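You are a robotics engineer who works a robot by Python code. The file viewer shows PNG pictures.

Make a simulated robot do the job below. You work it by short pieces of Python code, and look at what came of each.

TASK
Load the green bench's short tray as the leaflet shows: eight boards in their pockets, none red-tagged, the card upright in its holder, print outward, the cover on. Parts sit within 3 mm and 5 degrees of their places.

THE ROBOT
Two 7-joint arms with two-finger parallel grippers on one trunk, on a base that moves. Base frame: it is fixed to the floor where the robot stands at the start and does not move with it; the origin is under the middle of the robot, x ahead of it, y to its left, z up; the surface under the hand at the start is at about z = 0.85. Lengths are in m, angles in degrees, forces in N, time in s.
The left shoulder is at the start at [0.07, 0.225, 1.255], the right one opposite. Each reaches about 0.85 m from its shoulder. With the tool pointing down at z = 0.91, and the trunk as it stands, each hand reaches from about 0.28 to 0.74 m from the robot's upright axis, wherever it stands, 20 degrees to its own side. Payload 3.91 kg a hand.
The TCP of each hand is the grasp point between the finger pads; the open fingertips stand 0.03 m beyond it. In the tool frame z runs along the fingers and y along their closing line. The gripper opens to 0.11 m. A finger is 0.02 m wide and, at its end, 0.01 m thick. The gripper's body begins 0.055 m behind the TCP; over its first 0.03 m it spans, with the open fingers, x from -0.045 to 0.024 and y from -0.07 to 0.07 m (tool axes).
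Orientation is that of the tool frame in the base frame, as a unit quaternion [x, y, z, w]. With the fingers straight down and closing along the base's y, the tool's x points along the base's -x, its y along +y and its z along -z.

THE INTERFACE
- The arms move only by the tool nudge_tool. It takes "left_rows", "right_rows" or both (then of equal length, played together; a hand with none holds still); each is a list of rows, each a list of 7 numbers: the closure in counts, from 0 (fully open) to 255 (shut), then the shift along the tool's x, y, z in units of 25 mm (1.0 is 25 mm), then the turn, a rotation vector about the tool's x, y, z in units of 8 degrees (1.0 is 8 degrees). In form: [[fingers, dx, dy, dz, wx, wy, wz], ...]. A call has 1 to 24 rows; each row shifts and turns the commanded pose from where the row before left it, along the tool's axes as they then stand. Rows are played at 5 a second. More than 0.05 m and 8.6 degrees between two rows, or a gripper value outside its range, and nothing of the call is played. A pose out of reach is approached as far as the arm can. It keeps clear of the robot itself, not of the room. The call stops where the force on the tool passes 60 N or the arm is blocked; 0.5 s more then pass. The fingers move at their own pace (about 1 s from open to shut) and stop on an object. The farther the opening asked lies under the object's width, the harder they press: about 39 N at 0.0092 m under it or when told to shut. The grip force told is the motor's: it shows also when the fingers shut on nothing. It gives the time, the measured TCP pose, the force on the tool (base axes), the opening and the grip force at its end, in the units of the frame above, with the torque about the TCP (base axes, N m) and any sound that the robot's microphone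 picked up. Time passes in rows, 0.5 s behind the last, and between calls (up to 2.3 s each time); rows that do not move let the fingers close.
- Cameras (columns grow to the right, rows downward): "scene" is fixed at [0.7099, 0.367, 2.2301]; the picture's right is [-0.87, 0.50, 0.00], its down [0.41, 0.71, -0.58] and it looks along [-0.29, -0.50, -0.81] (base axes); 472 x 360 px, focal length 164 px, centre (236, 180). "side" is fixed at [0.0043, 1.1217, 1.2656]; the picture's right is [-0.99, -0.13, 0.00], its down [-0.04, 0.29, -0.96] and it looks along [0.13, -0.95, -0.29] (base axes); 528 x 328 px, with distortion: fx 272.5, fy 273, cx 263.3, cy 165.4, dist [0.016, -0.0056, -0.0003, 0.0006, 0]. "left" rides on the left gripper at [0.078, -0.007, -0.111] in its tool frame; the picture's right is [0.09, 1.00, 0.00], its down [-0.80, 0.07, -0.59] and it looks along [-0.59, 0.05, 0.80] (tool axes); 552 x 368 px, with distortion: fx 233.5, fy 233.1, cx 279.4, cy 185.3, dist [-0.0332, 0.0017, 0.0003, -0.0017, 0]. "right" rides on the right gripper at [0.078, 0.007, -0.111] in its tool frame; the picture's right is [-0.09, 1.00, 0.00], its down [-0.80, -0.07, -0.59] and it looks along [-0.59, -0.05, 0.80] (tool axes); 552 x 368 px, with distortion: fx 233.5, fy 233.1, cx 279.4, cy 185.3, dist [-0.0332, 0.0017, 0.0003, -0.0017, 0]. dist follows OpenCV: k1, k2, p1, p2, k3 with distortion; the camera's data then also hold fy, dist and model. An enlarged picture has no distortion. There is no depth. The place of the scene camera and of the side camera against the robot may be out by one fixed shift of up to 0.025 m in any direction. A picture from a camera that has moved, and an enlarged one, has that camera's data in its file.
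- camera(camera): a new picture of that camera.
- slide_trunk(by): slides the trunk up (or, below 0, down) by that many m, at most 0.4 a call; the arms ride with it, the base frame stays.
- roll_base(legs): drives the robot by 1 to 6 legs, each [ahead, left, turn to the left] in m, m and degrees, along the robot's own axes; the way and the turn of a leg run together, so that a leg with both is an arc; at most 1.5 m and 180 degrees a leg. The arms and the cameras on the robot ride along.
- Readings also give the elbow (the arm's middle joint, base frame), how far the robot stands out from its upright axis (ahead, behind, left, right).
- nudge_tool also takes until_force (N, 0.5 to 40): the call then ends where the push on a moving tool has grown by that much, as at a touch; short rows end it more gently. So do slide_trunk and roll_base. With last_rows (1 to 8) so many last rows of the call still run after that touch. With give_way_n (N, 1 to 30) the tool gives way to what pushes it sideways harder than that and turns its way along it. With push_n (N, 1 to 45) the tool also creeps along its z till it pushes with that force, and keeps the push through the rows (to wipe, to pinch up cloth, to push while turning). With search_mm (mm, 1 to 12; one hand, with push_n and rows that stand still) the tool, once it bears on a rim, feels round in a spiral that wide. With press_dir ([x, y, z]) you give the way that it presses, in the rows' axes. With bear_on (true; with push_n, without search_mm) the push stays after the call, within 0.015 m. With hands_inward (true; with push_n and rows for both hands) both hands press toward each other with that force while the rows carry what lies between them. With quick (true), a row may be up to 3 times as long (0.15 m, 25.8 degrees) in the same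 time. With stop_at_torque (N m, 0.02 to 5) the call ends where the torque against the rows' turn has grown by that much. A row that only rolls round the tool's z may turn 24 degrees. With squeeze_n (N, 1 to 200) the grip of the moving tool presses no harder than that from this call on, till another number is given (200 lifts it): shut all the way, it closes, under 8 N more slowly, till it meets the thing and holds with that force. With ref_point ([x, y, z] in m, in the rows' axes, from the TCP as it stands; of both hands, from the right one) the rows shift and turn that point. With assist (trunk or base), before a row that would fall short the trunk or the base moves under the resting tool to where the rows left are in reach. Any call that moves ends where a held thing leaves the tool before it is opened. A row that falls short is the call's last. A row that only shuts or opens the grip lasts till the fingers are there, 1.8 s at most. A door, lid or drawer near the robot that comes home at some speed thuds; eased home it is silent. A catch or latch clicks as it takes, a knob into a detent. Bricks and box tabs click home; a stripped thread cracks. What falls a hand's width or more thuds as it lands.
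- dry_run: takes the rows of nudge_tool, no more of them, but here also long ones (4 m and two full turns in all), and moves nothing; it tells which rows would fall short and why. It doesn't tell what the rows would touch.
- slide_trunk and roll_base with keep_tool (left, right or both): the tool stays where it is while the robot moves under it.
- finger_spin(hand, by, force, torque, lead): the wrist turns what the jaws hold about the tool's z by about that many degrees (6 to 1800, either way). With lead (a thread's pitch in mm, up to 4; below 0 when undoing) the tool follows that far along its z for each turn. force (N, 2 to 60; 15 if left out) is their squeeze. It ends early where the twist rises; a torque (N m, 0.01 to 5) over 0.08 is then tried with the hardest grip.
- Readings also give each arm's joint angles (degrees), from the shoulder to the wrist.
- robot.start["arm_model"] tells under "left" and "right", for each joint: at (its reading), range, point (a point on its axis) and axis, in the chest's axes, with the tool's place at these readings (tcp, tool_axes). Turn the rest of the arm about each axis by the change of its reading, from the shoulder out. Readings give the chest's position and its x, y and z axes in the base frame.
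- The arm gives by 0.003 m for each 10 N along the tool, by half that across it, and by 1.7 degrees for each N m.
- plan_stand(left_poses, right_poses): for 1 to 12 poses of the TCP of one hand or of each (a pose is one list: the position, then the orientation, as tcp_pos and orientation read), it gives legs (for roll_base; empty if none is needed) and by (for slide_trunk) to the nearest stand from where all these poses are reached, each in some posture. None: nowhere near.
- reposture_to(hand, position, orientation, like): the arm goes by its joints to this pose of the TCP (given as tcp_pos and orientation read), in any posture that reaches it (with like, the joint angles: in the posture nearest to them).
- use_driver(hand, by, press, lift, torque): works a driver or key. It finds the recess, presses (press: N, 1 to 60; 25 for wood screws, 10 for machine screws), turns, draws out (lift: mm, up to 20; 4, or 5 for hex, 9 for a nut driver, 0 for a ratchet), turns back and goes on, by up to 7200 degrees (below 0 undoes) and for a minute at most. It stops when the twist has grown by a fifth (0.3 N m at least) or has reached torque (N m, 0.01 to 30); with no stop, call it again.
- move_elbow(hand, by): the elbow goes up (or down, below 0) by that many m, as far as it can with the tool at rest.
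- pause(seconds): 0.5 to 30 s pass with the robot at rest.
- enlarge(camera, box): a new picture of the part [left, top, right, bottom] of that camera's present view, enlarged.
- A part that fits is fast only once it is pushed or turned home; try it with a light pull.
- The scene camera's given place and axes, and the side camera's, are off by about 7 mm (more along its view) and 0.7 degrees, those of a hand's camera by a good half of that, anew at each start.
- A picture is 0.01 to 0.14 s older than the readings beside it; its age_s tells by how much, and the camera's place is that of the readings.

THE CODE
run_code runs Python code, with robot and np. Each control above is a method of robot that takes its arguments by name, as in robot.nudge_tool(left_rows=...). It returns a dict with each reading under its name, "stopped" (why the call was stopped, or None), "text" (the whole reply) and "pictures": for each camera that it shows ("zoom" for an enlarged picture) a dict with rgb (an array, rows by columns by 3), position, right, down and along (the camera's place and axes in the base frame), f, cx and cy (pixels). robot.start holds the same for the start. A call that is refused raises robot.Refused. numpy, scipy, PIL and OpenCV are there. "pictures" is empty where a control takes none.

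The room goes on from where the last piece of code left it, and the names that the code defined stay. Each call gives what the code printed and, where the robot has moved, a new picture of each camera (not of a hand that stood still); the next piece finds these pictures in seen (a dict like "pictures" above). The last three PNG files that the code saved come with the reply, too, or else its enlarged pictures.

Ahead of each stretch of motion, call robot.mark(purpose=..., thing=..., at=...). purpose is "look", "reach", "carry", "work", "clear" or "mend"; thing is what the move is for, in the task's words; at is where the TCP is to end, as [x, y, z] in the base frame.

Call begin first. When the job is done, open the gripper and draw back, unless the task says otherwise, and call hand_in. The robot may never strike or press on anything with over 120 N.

Request:
begin()

```text
The code runs in /workdir/runs/start0.
time: 0.0
left_tcp_pos: [0.4422, -0.037, 1.2081]
left_orientation: [0.0, 1.0, 0.001, 0.0]
left_wrist_force: [0.2, 0.5, 0.1]
left_moment: [0.01, 0.01, -0.03]
left_width: 0.1099
left_grasp_force: 0.1
left_joint angles: [152.9, -1.7, -127.8, 92.7, -45.1, 60.9, -172.1]
left_elbow: [0.217, 0.1987, 1.5153]
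right_tcp_pos: [0.3475, -0.5327, 1.1083]
right_orientation: [0.0, 1.0, 0.001, -0.001]
right_wrist_force: [-0.4, 0.5, -0.2]
right_moment: [0.04, 0.03, -0.01]
right_width: 0.1102
right_grasp_force: 0.1
right_joint angles: [10.7, 124.8, -20.1, 103.8, -74.0, 31.3, 98.9]
right_elbow: [0.0601, -0.4755, 1.4203]
trunk travel left (down, up): [-0.75, 0.19]
robot x, y, heading: [-0.0, -0.0007, 0.1]
stands out: [0.487, 0.265, 0.287, 0.602]
chest position: [0.004, -0.0027, 1.2549]
chest axes: [[1.0, 0.0, -0.003], [0.0, 1.0, 0.0024], [0.003, -0.0024, 1.0]]
at 0 s; pictures: scene, right, left, side
```

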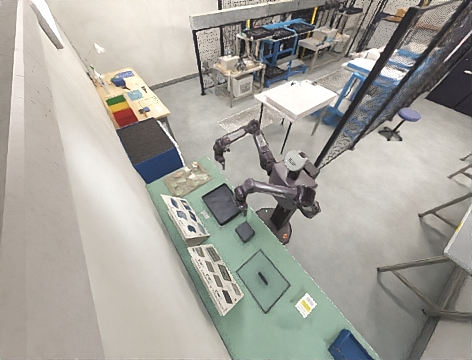

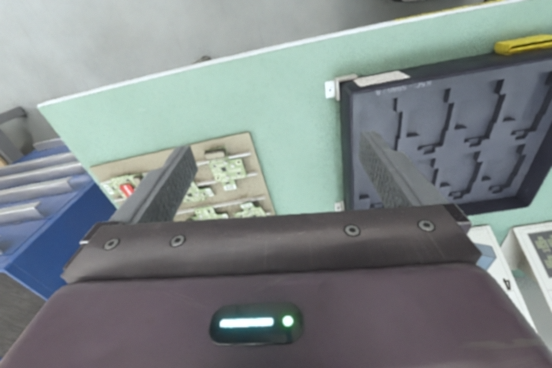

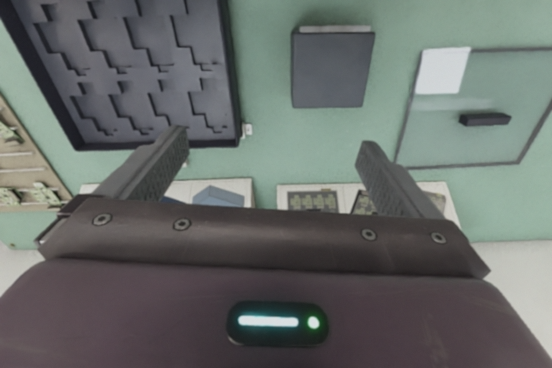

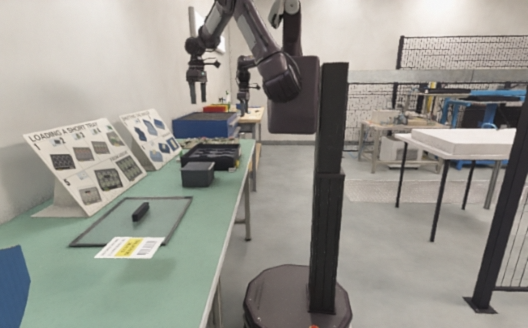

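```python
from PIL import Image
import json
def save(p,name):
    Image.fromarray(np.asarray(p['rgb']).astype(np.uint8)).save(name)
r=robot.enlarge(camera='side',box=[15,110,155,225]); save(r['pictures']['zoom'],'a.png')
print(r['text']); print({k:v for k,v in r['pictures']['zoom'].items() if k!='rgb'}, r['pictures']['zoom']['rgb'].shape)
r=robot.enlarge(camera='scene',box=[180,235,260,325]); save(r['pictures']['zoom'],'b.png')
r=robot.enlarge(camera='scene',box=[150,150,260,250]); save(r['pictures']['zoom'],'c.png')
print(robot.start.keys())
print(robot.start['arm_model'])
```

```text
2.87 times; it has an f, cx and cy of its own
{'position': array([0.0043, 1.1217, 1.2656]), 'right': array([-0.991 , -0.1339,  0.    ]), 'down': array([-0.0388,  0.2871, -0.9571]), 'along': array([ 0.1281, -0.9485, -0.2897]), 'f': 781.6, 'cx': 758.4, 'cy': 158.1, 'age_s': 0.028} (328, 528, 3)
dict_keys(['stopped', 'text', 'time', 'left_tcp_pos', 'left_orientation', 'left_wrist_force', 'left_moment', 'left_width', 'left_grasp_force', 'left_joint angles', 'left_elbow', 'right_tcp_pos', 'right_orientation', 'right_wrist_force', 'right_moment', 'right_width', 'right_grasp_force', 'right_joint angles', 'right_elbow', 'trunk travel left (down, up)', 'robot x, y, heading', 'stands out', 'chest position', 'chest axes', 'pictures', 'arm_model'])
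{'left': {'at': [152.88, -1.7, -127.85, 92.65, -45.1, 60.92, -172.05], 'range': [[-66.0, 170.0], [-23.0, 147.0], [-147.0, 147.0], [2.0, 144.0], [-84.0, 84.0], [-115.0, 115.0], [-172.0, 172.0]], 'point': [[0.0662, 0.158, 0.0], [0.0662, 0.228, -0.0001], [0.107, 0.2255, 0.0801], [0.2129, 0.2039, 0.2612], [0.3691, -0.0219, 0.1824], [0.4342, -0.0311, 0.1463], [0.4345, -0.0313, 0.0913]], 'axis': [[0.0, -1.0, 0.0024], [-0.8914, 0.0011, 0.4532], [-0.453, 0.0276, -0.8911], [0.7122, 0.6125, -0.343], [-0.4773, 0.0641, -0.8764], [0.138, 0.9904, -0.0027], [-0.0047, 0.0034, 1.0]], 'slides': [False, False, False, False, False, False, False], 'tcp': [0.4351, -0.0317, -0.0437], 'tool_axes': [[-1.0, -0.0003, -0.0047], [-0.0002, 1.0, -0.0034], [0.0047, -0.0034, -1.0]]}, 'right': {'at': [10.71, 124.82, -20.09, 103.82, -74.03, 31.28, 98.86], 'range': [[-66.0, 170.0], [-23.0, 147.0], [-147.0, 147.0], [2.0, 144.0], [-84.0, 84.0], [-115.0, 115.0], [-172.0, 172.0]], 'point': [[0.0662, -0.152, 0.0008], [0.0662, -0.222, 0.0009], [0.0565, -0.2958, 0.0516], [0.0534, -0.4718, 0.1677], [0.3333, -0.4872, 0.1124], [0.3395, -0.5259, 0.0485], [0.3398, -0.5261, -0.0065]], 'axis': [[0.0, -1.0, 0.0024], [-0.982, -0.0004, -0.1888], [-0.1078, -0.8196, 0.5627], [0.1919, 0.5382, 0.8207], [0.1283, -0.8428, 0.5227], [0.9882, 0.1529, 0.0039], [0.0045, -0.0034, -1.0]], 'slides': [False, False, False, False, False, False, False], 'tcp': [0.3404, -0.5266, -0.1415], 'tool_axes': [[-1.0, 0.001, -0.0045], [0.0011, 1.0, -0.0034], [0.0045, -0.0034, -1.0]]}}
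at 0 s; pictures: a.png, b.png, c.png
```

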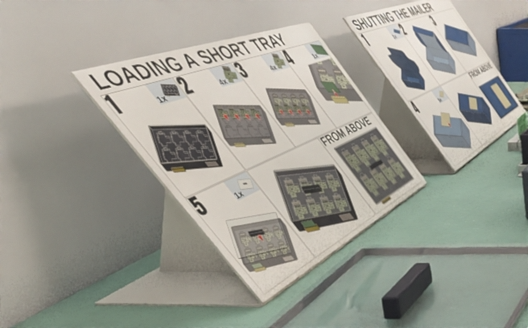

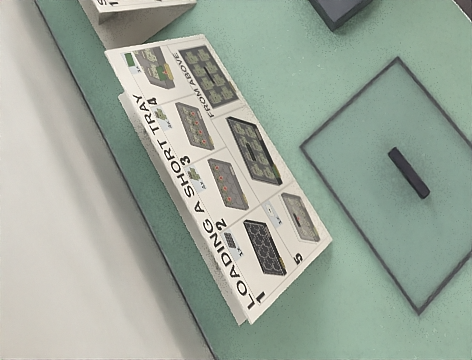

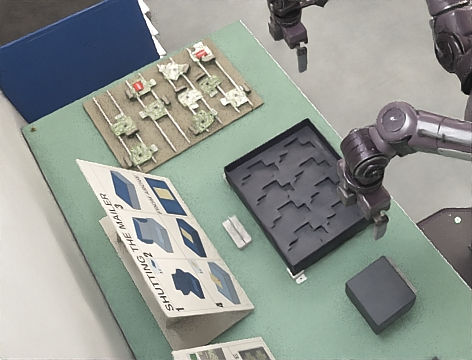

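```python
def zoom(cam,box,name=None,up=1):
    r=robot.enlarge(camera=cam,box=box); p=r['pictures']['zoom']
    if name:
        im=Image.fromarray(np.asarray(p['rgb']).astype(np.uint8))
        if up!=1: im=im.resize((int(im.width*up),int(im.height*up)),Image.BICUBIC)
        im.save(name)
    return p
z1=zoom('side',[35,125,123,180],'a.png',2)
z2=zoom('side',[60,160,148,215],'b.png',2)
z3=zoom('side',[85,125,155,175],'c.png',2)
print(z1['f'],z2['f'],z3['f'])
```

```text
1637.1 1632.3 1796.0
at 0 s; pictures: a.png, b.png, c.png
```

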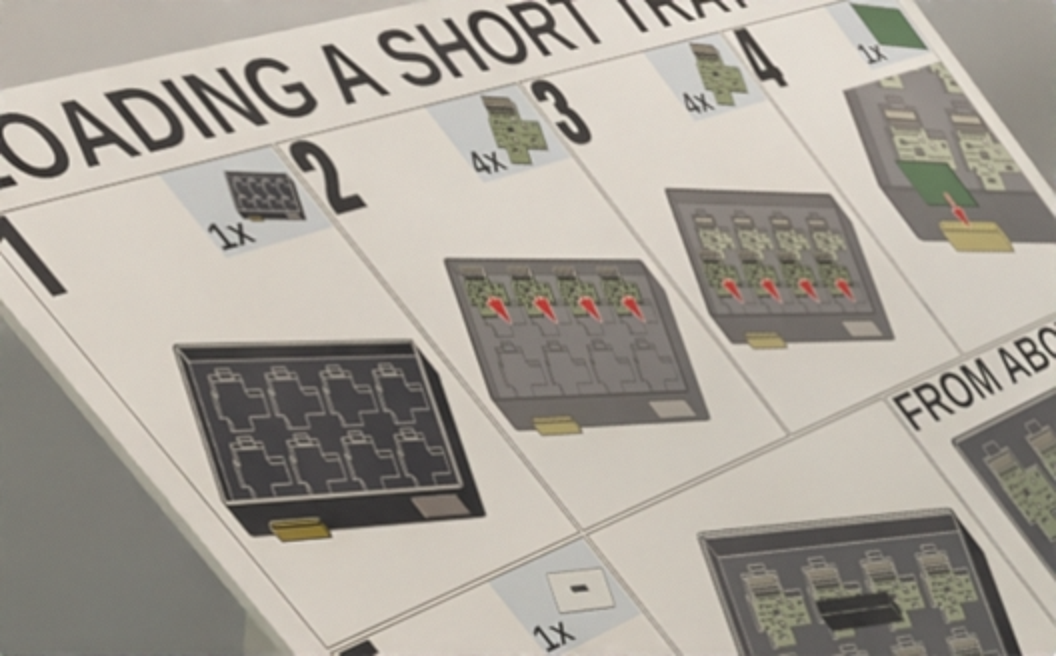

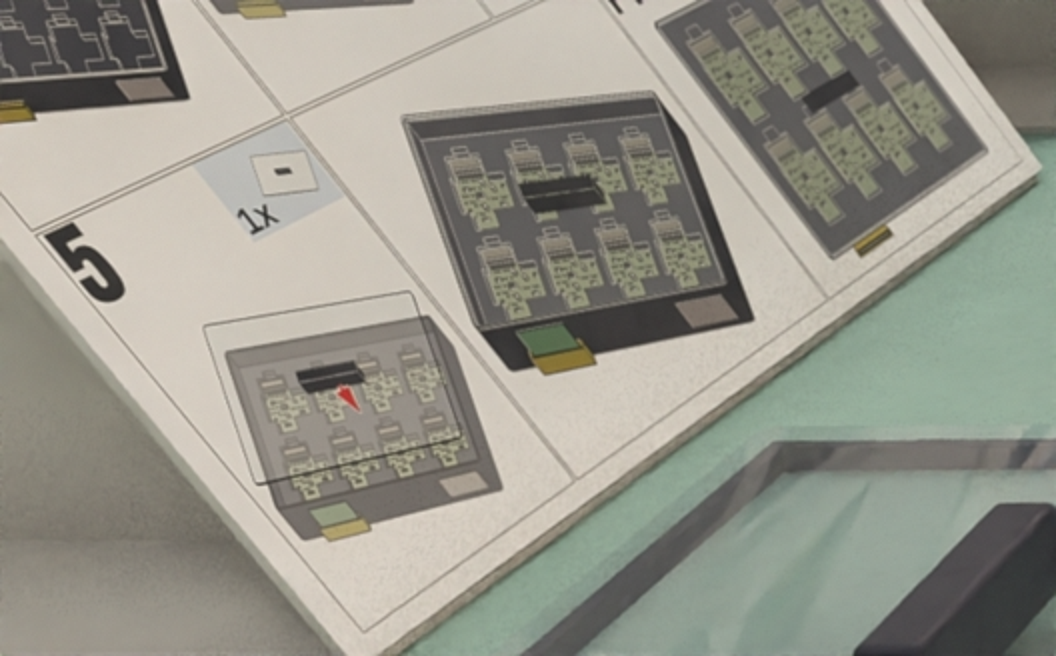

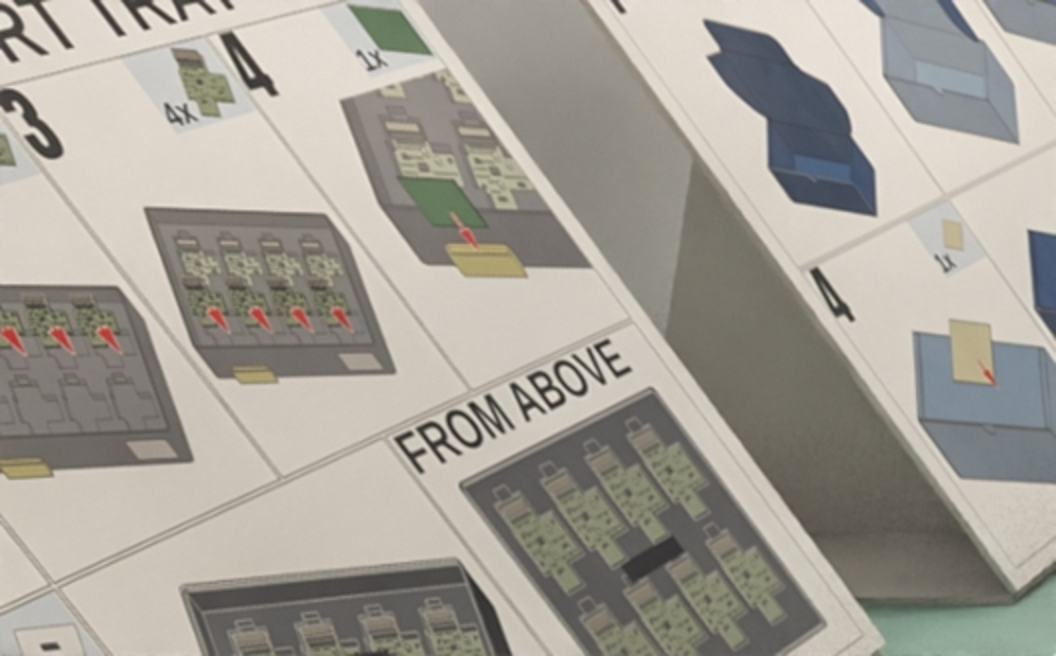

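```python
z1=zoom('scene',[160,155,220,200],'a.png',2)
z2=zoom('scene',[195,178,255,230],'b.png',2)
z3=zoom('scene',[225,215,335,325],'c.png',2)
print(z1['f'],z2['f'],z3['f'])
```

```text
1292.0 1137.0 537.5
at 0 s; pictures: a.png, b.png, c.png
```

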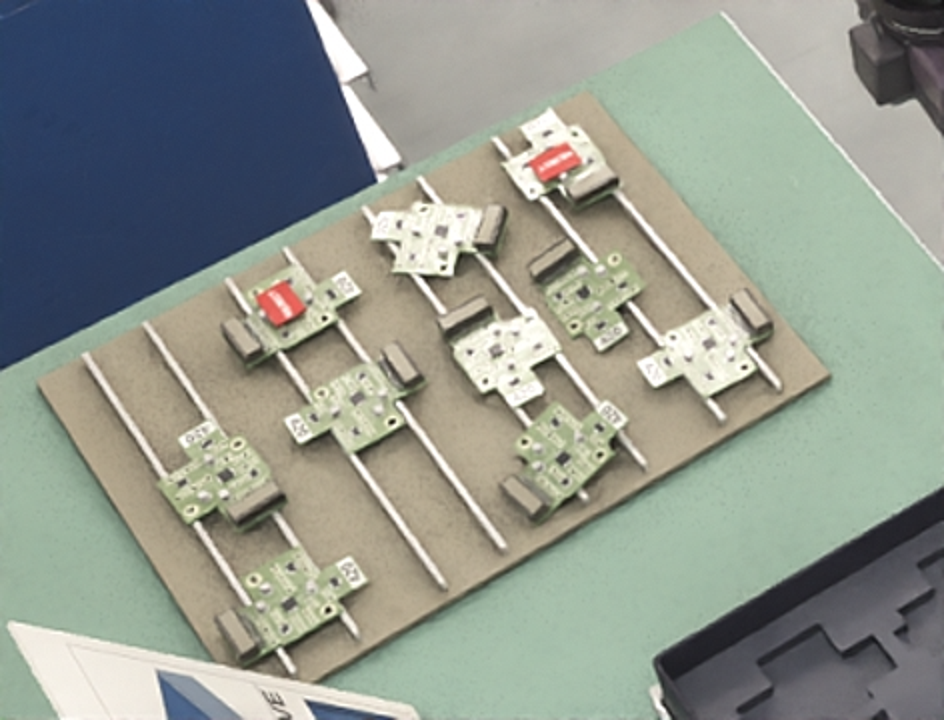

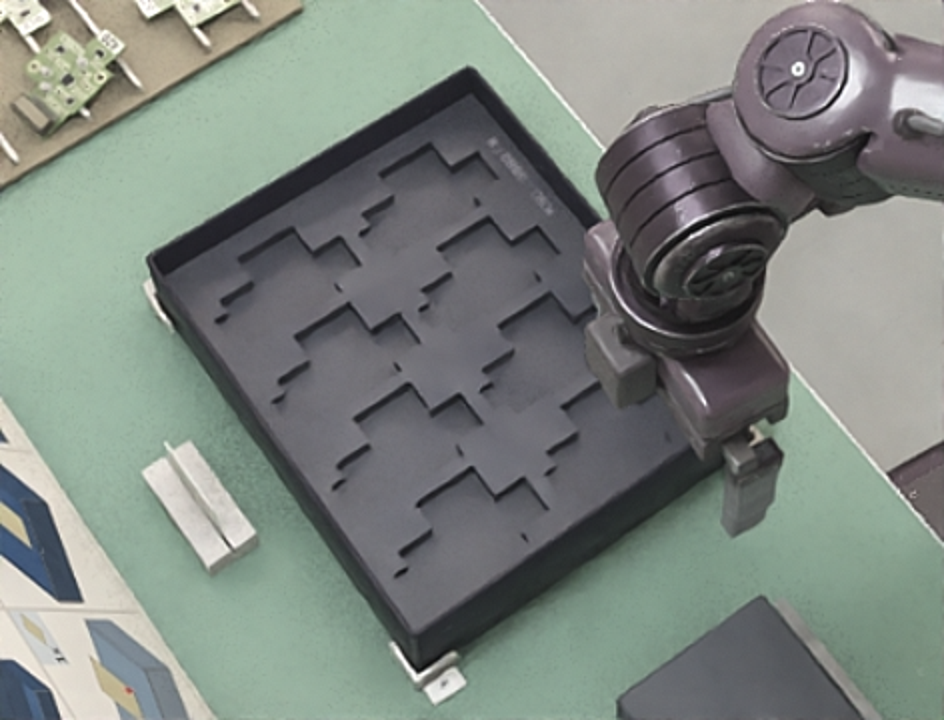

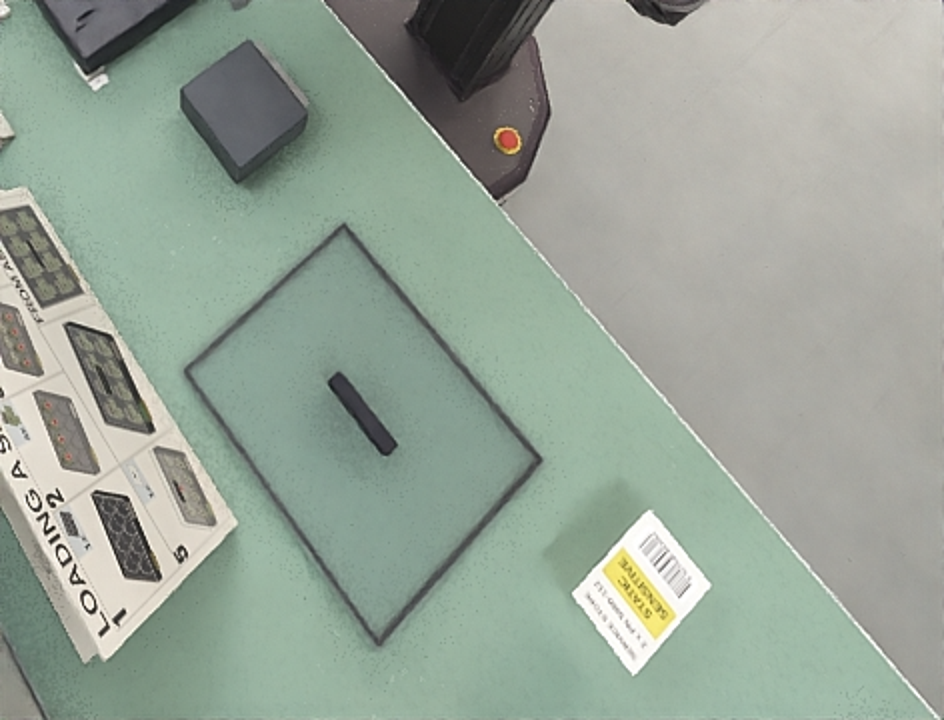

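```python
z1=zoom('right',[80,120,290,230],'a.png',2)
z2=zoom('right',[320,20,552,230],'b.png',2)
z3=zoom('left',[0,0,270,220],'c.png',2)
print(z1['f'],z2['f'],z3['f'])
```

```text
600.2 386.3 370.0
at 0 s; pictures: a.png, b.png, c.png
```

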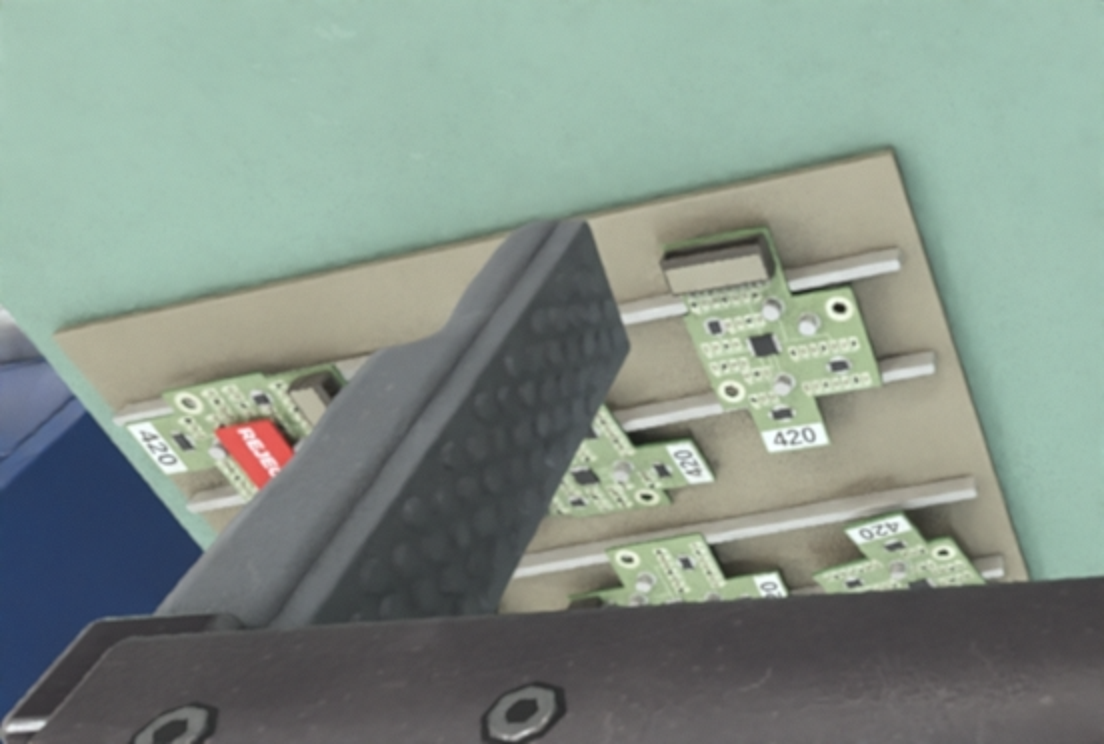

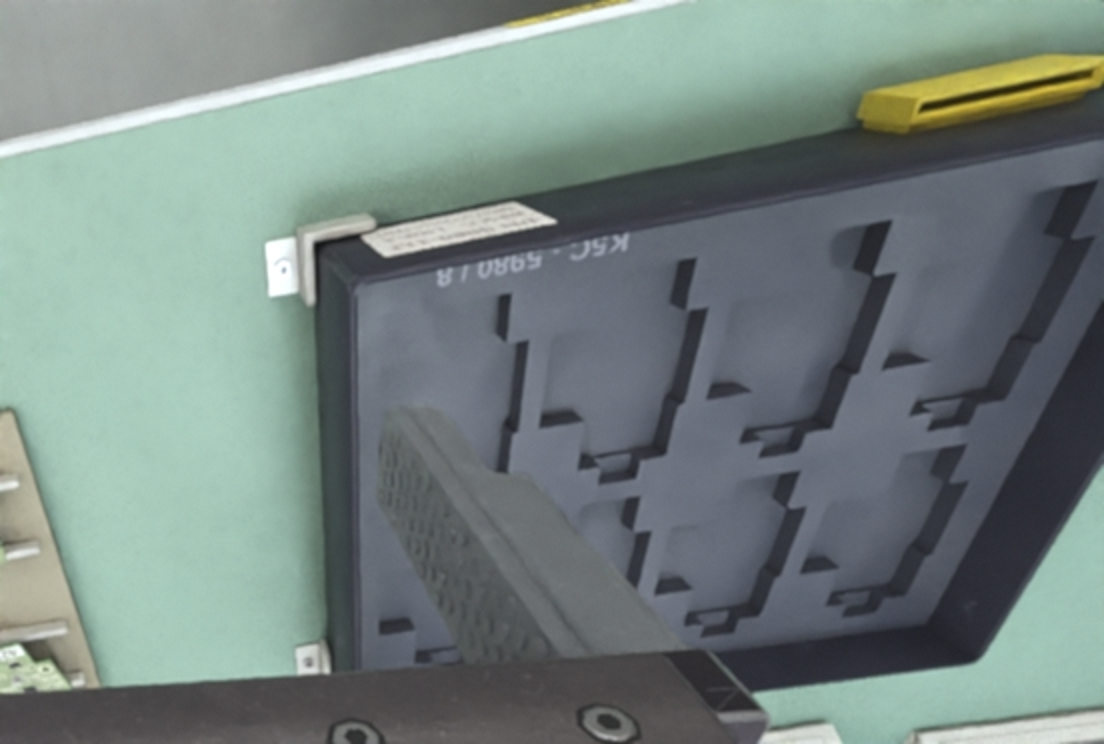

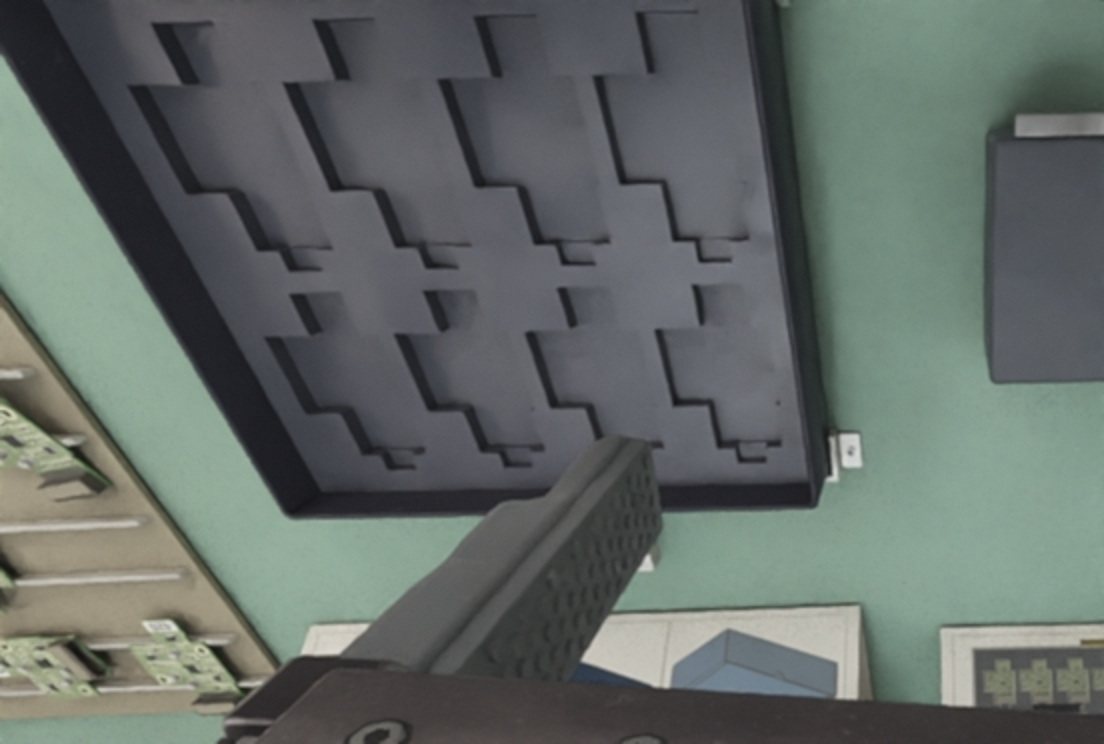

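```python
z1=zoom('scene',[195,203,221,223],'a.png',2)
z2=zoom('side',[165,130,253,185],'b.png',2)
z3=zoom('side',[60,185,220,275],'c.png',2)
print(z1['f'],z2['f'],z3['f'])
for k,p in robot.start['pictures'].items(): print(k,{a:b for a,b in p.items() if a!='rgb'})
```

```text
2627.8 1629.9 905.4
scene {'position': array([0.7099, 0.367 , 2.2301]), 'right': array([-0.867 ,  0.4983,  0.    ]), 'down': array([ 0.4059,  0.7061, -0.5803]), 'along': array([-0.2892, -0.5031, -0.8144]), 'f': 164.2, 'cx': 236.0, 'cy': 180.0, 'age_s': 0.026}
right {'position': array([ 0.2684, -0.5251,  1.22  ]), 'right': array([0.0884, 0.9961, 0.0016]), 'down': array([ 0.8017, -0.0722,  0.5934]), 'along': array([ 0.5911, -0.0513, -0.805 ]), 'f': 233.5, 'cx': 279.4, 'cy': 185.3, 'fy': 233.1, 'dist': array([-0.0332,  0.0017,  0.0003, -0.0017,  0.    ]), 'model': 'radial', 'age_s': 0.033}
left {'position': array([ 0.3647, -0.0448,  1.3183]), 'right': array([-8.760e-02,  9.962e-01, -5.000e-04]), 'down': array([0.8017, 0.0708, 0.5935]), 'along': array([ 0.5913,  0.0516, -0.8049]), 'f': 233.5, 'cx': 279.4, 'cy': 185.3, 'fy': 233.1, 'dist': array([-0.0332,  0.0017,  0.0003, -0.0017,  0.    ]), 'model': 'radial', 'age_s': 0.028}
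side {'position': array([0.0043, 1.1217, 1.2656]), 'right': array([-0.991 , -0.1339,  0.    ]), 'down': array([-0.0388,  0.2871, -0.9571]), 'along': array([ 0.1281, -0.9485, -0.2897]), 'f': 272.5, 'cx': 263.3, 'cy': 165.4, 'fy': 273.0, 'dist': array([ 0.016 , -0.0056, -0.0003,  0.0006,  0.    ]), 'model': 'radial', 'age_s': 0.028}
at 0 s; pictures: a.png, b.png, c.png
```

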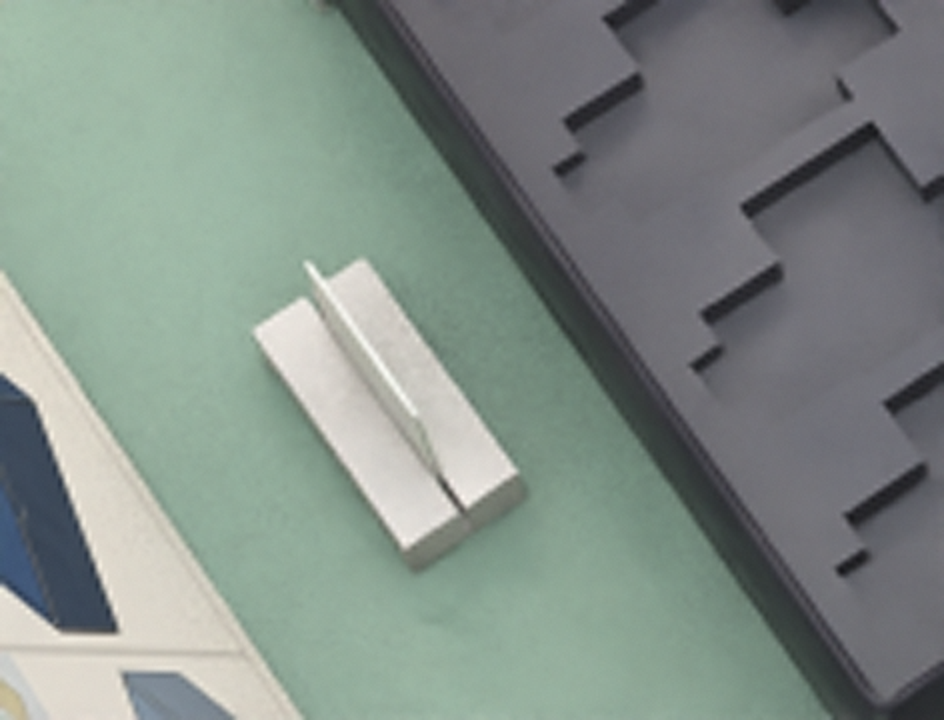

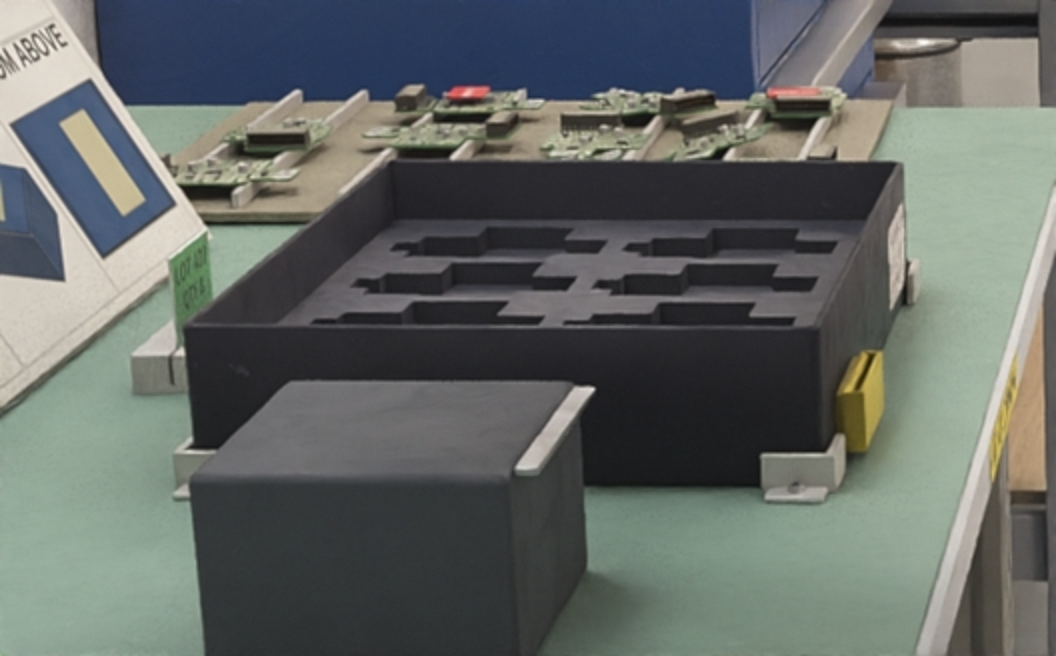

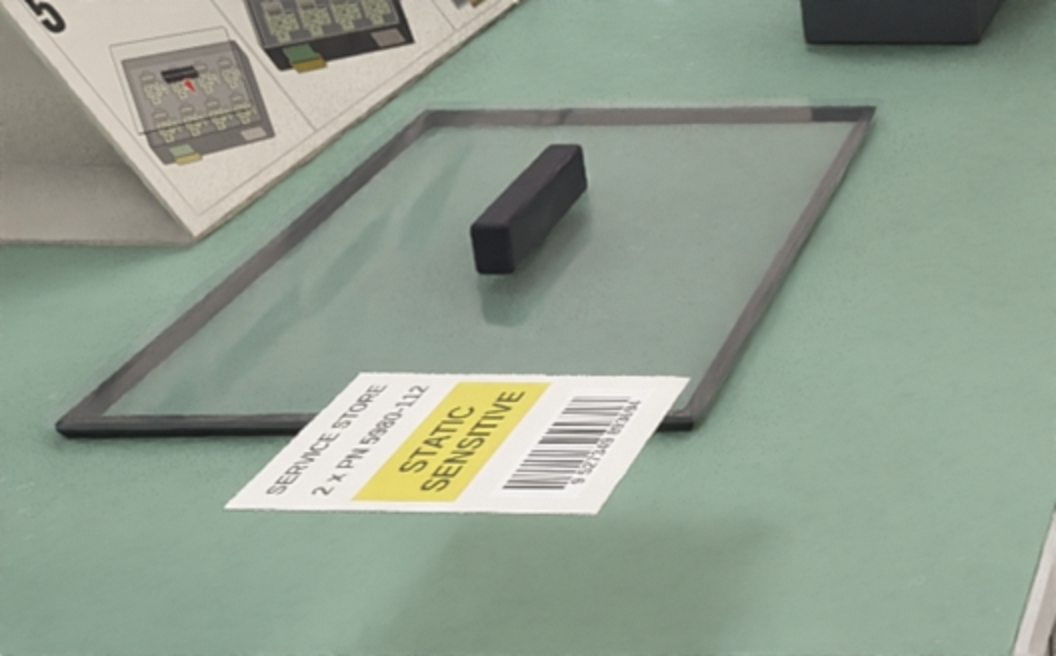

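```python
import cv2
from scipy.spatial.transform import Rotation as Rot
from scipy.optimize import least_squares
from PIL import ImageDraw
np.set_printoptions(precision=4,suppress=True,linewidth=160)
def camR(p): return np.array([p['right'],p['down'],p['along']],float)
def proj(p,X):
    X=np.asarray(X,float); c=(X-np.asarray(p['position']))@camR(p).T
    x=c[...,0]/c[...,2]; y=c[...,1]/c[...,2]
    if 'dist' in p:
        k1,k2,p1,p2,k3=p['dist']; r2=x*x+y*y; d=1+k1*r2+k2*r2*r2+k3*r2**3
        x,y=x*d+2*p1*x*y+p2*(r2+2*x*x), y*d+p1*(r2+2*y*y)+2*p2*x*y
    return np.stack([p['f']*x+p['cx'],p.get('fy',p['f'])*y+p['cy']],-1)
def ray(p,uv):
    uv=np.asarray(uv,float)
    x=(uv[...,0]-p['cx'])/p['f']; y=(uv[...,1]-p['cy'])/p.get('fy',p['f'])
    if 'dist' in p:
        k1,k2,p1,p2,k3=p['dist']; x0,y0=x.copy(),y.copy()
        for i in range(12):
            r2=x*x+y*y; d=1+k1*r2+k2*r2*r2+k3*r2**3
            x,y=(x0-2*p1*x*y-p2*(r2+2*x*x))/d,(y0-p1*(r2+2*y*y)-2*p2*x*y)/d
    d=np.stack([x,y,np.ones_like(x)],-1)@camR(p)
    return d/np.linalg.norm(d,axis=-1,keepdims=True)
def onz(p,uv,z):
    d=ray(p,uv); o=np.asarray(p['position']); t=(z-o[2])/d[...,2]
    return o+d*t[...,None]
def tri(lst):
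    A=np.zeros((3,3));b=np.zeros(3)
    for p,uv in lst:
        d=ray(p,uv); M=np.eye(3)-np.outer(d,d); A+=M; b+=M@np.asarray(p['position'])
    X=np.linalg.solve(A,b)
    res=[np.linalg.norm(np.cross(X-np.asarray(p['position']),ray(p,uv))) for p,uv in lst]
    return X,np.array(res)
def topmap(p,xr,yr,z,s=0.0005,name=None,grid=0.02):
    # picture: up=+x, left=+y
    xs=np.arange(xr[1],xr[0],-s); ys=np.arange(yr[1],yr[0],-s)
    X,Y=np.meshgrid(xs,ys,indexing='ij'); P=np.stack([X,Y,np.full_like(X,z)],-1)
    uv=proj(p,P).astype(np.float32)
    im=cv2.remap(np.asarray(p['rgb']).astype(np.uint8),uv[...,0],uv[...,1],cv2.INTER_CUBIC)
    if name:
        I=Image.fromarray(im); D=ImageDraw.Draw(I)
        if grid:
            for x in np.arange(np.ceil(xr[0]/grid)*grid,xr[1],grid):
                r=(xr[1]-x)/s; D.line([0,r,8,r],fill=(255,255,0)); D.text((10,r-5),'%.3f'%x,fill=(255,255,0))
            for y in np.arange(np.ceil(yr[0]/grid)*grid,yr[1],grid):
                c=(yr[1]-y)/s; D.line([c,0,c,8],fill=(255,255,0)); D.text((c-15,10),'%.3f'%y,fill=(255,255,0))
        I.save(name)
    return im
S_all=zoom('scene',[150,150,330,330])
topmap(S_all,(0.1,0.9),(-1.0,0.7),0.85,0.0015,'a.png',0.1)
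P0=robot.start['pictures']
topmap(P0['right'],(0.1,0.9),(-1.0,0.7),0.85,0.0015,'b.png',0.1)
topmap(P0['left'],(0.1,0.9),(-1.0,0.7),0.85,0.0015,'c.png',0.1)
```

```text
at 0 s; pictures: a.png, b.png, c.png
```

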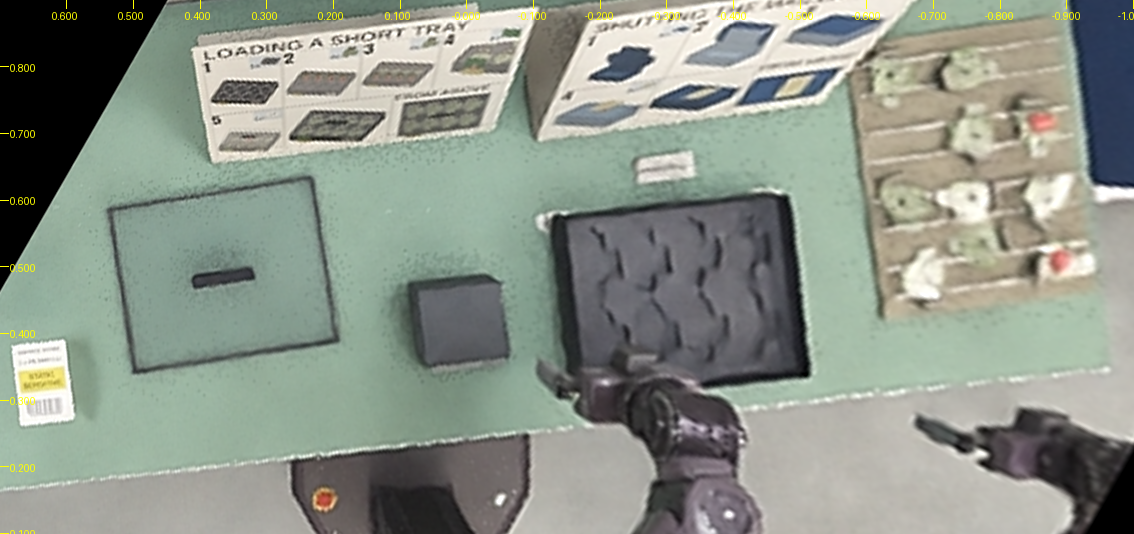

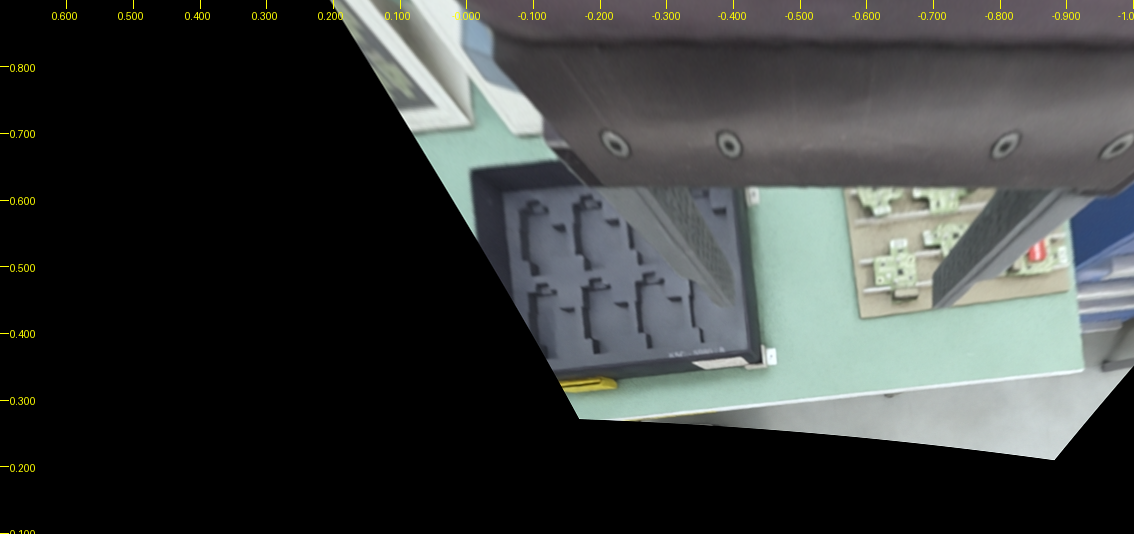

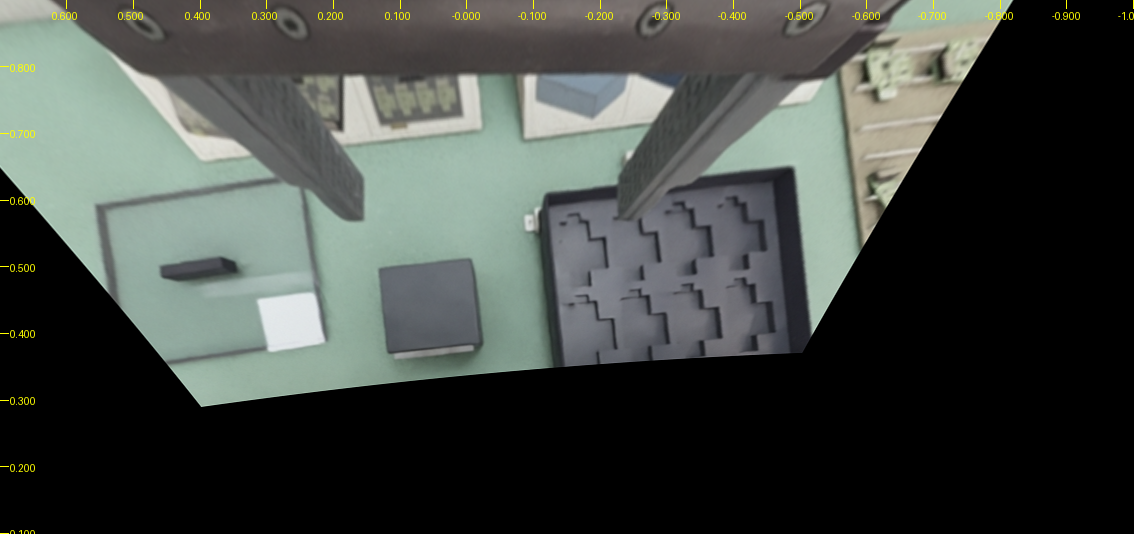

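```python
import time
SZ={'scene':(472,360),'side':(528,328),'left':(552,368),'right':(552,368)}
def tiles(cam,box,k=5.0):
    W,H=SZ[cam]; w,h=W/k,H/k
    nx=max(1,int(np.ceil((box[2]-box[0]-w)/(w*0.85)))+1); ny=max(1,int(np.ceil((box[3]-box[1]-h)/(h*0.85)))+1)
    out=[]
    for x in np.linspace(box[0],max(box[0],box[2]-w),nx):
        for y in np.linspace(box[1],max(box[1],box[3]-h),ny):
            x0=min(max(0,x),W-w); y0=min(max(0,y),H-h)
            out.append(zoom(cam,[int(round(x0)),int(round(y0)),min(W,int(round(x0+w))),min(H,int(round(y0+h)))]))
    return out
def mosaic(T,k=None):
    # one big undistorted virtual picture
    p0=T[0]; f=np.median([t['f'] for t in T]) if k is None else k
    lo=np.array([min(-t['cx']/t['f'] for t in T),min(-t['cy']/t['f'] for t in T)])
    hi=np.array([max((t['rgb'].shape[1]-1-t['cx'])/t['f'] for t in T),max((t['rgb'].shape[0]-1-t['cy'])/t['f'] for t in T)])
    W,H=((hi-lo)*f).astype(int); cx,cy=-lo*f
    acc=np.zeros((H,W,3),np.float32); wt=np.zeros((H,W),np.float32)
    for t in T:
        s=t['f']/f; M=np.array([[s,0,t['cx']-s*cx],[0,s,t['cy']-s*cy]],np.float32)
        h,w=t['rgb'].shape[:2]
        m=np.minimum.outer(np.minimum(np.arange(h),np.arange(h)[::-1]),np.minimum(np.arange(w),np.arange(w)[::-1])).astype(np.float32)**2
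        im=cv2.warpAffine(t['rgb'].astype(np.float32),M,(W,H),flags=cv2.INTER_LINEAR|cv2.WARP_INVERSE_MAP)
        mm=cv2.warpAffine(m,M,(W,H),flags=cv2.INTER_LINEAR|cv2.WARP_INVERSE_MAP)
        acc+=im*mm[...,None]; wt+=mm
    q={k_:p0[k_] for k_ in ('position','right','down','along')}
    q.update(rgb=np.clip(acc/np.maximum(wt,1e-6)[...,None],0,255).astype(np.uint8),f=float(f),cx=float(cx),cy=float(cy))
    return q
t0=time.time()
L0=mosaic(tiles('left',[0,0,270,215],4)); print(time.time()-t0,L0['rgb'].shape)
R0=mosaic(tiles('right',[300,25,552,225],4)); print(time.time()-t0,R0['rgb'].shape)
SC0=mosaic(tiles('scene',[145,150,262,250],6)); print(time.time()-t0,SC0['rgb'].shape)
save(L0,'a.png');save(R0,'b.png');save(SC0,'c.png')
```

```text
16.396968603134155 (879, 1099, 3)
26.983643770217896 (810, 1014, 3)
31.696781396865845 (598, 698, 3)
at 0 s; pictures: a.png, b.png, c.png
```

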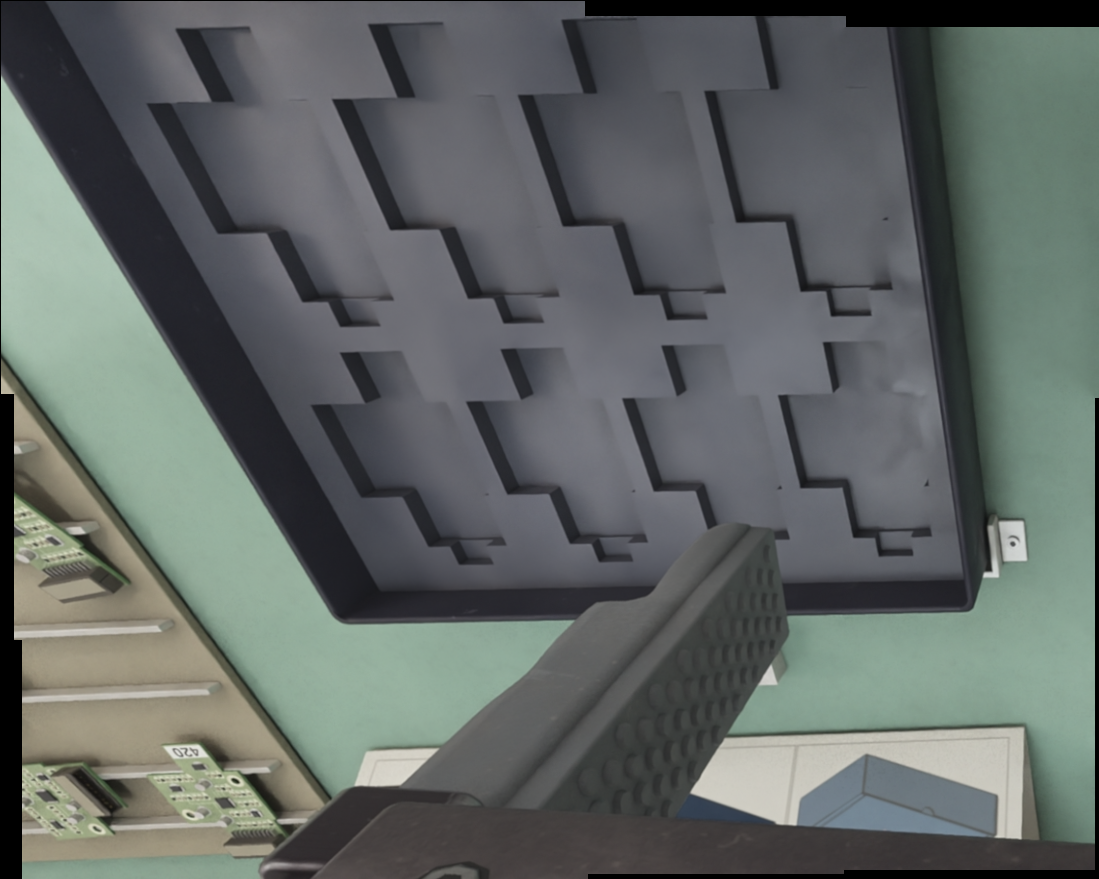

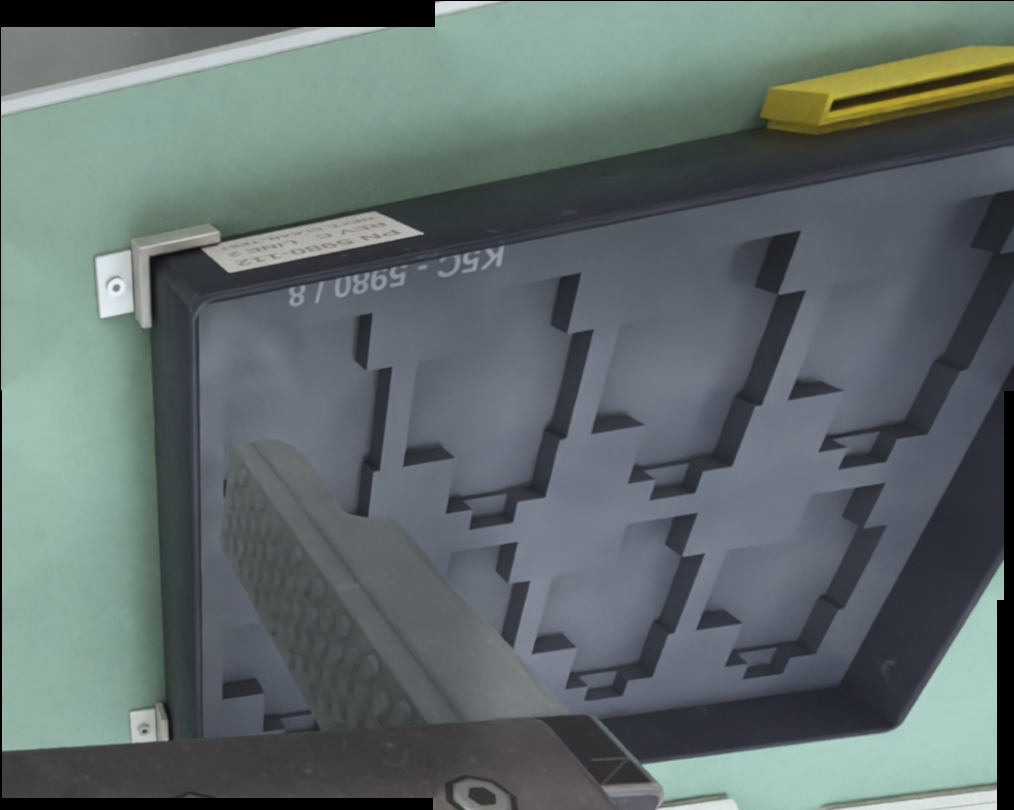

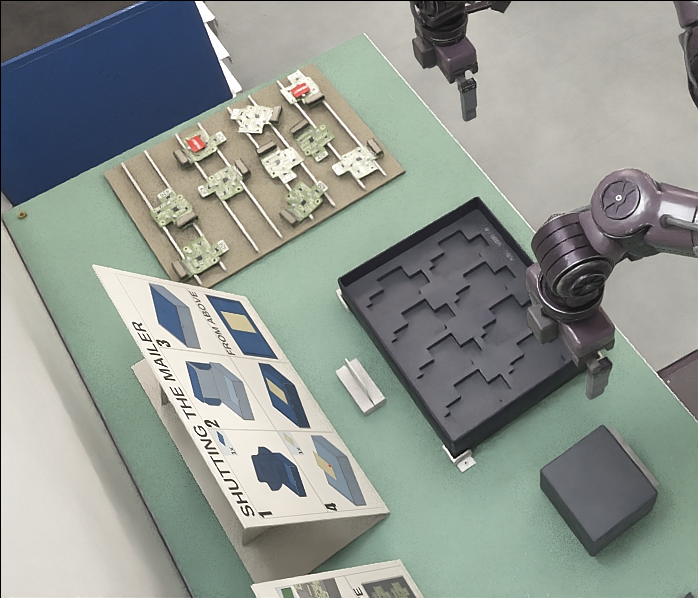

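```python
pairs={'n1a':((503,323),(470,530)),'n1b':((543,322),(515,521)),'n2a':((667,320),(650,500)),'n2b':((707,319),(696,491)),
'n3a':((831,316),(839,469)),'n3b':((871,315),(886,461)),'f3a':((879,556),(744,679)),'f3b':((913,555),(781,673)),
't0':((250,28),(372,314)),'t1':((443,23),(580,274)),'t2':((637,18),(799,232)),'corner':((972,609),(902,728)),'incorner':((961,580),(841,686))}
for k,(a,b) in pairs.items():
    X,res=tri([(L0,a),(R0,b)]); print(k,X,res)
topmap(L0,(0.30,0.64),(-0.48,-0.10),0.877,0.0004,'a.png',0.02)
topmap(R0,(0.30,0.64),(-0.48,-0.10),0.877,0.0004,'b.png',0.02)
```

```text
n1a [ 0.4663 -0.3108  0.8957] [0.0002 0.0002]
n1b [ 0.464  -0.2932  0.8957] [0.0002 0.0002]
n2a [ 0.4591 -0.2398  0.8947] [0.0002 0.0002]
n2b [ 0.4569 -0.2223  0.8945] [0.0001 0.0001]
n3a [ 0.4515 -0.1685  0.8943] [0.0004 0.0004]
n3b [ 0.4496 -0.1512  0.8941] [0.0004 0.0004]
f3a [ 0.5618 -0.1564  0.8948] [0.0001 0.0001]
f3b [ 0.5603 -0.1394  0.8938] [0.0003 0.0003]
t0 [ 0.3719 -0.3711  0.8956] [0.0004 0.0004]
t1 [ 0.3644 -0.3002  0.8946] [0.0007 0.0007]
t2 [ 0.357  -0.2289  0.8937] [0.001 0.001]
corner [ 0.5715 -0.1051  0.9247] [0.0002 0.0002]
incorner [ 0.5675 -0.1138  0.8999] [0.0012 0.0012]
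at 0 s; pictures: a.png, b.png
```

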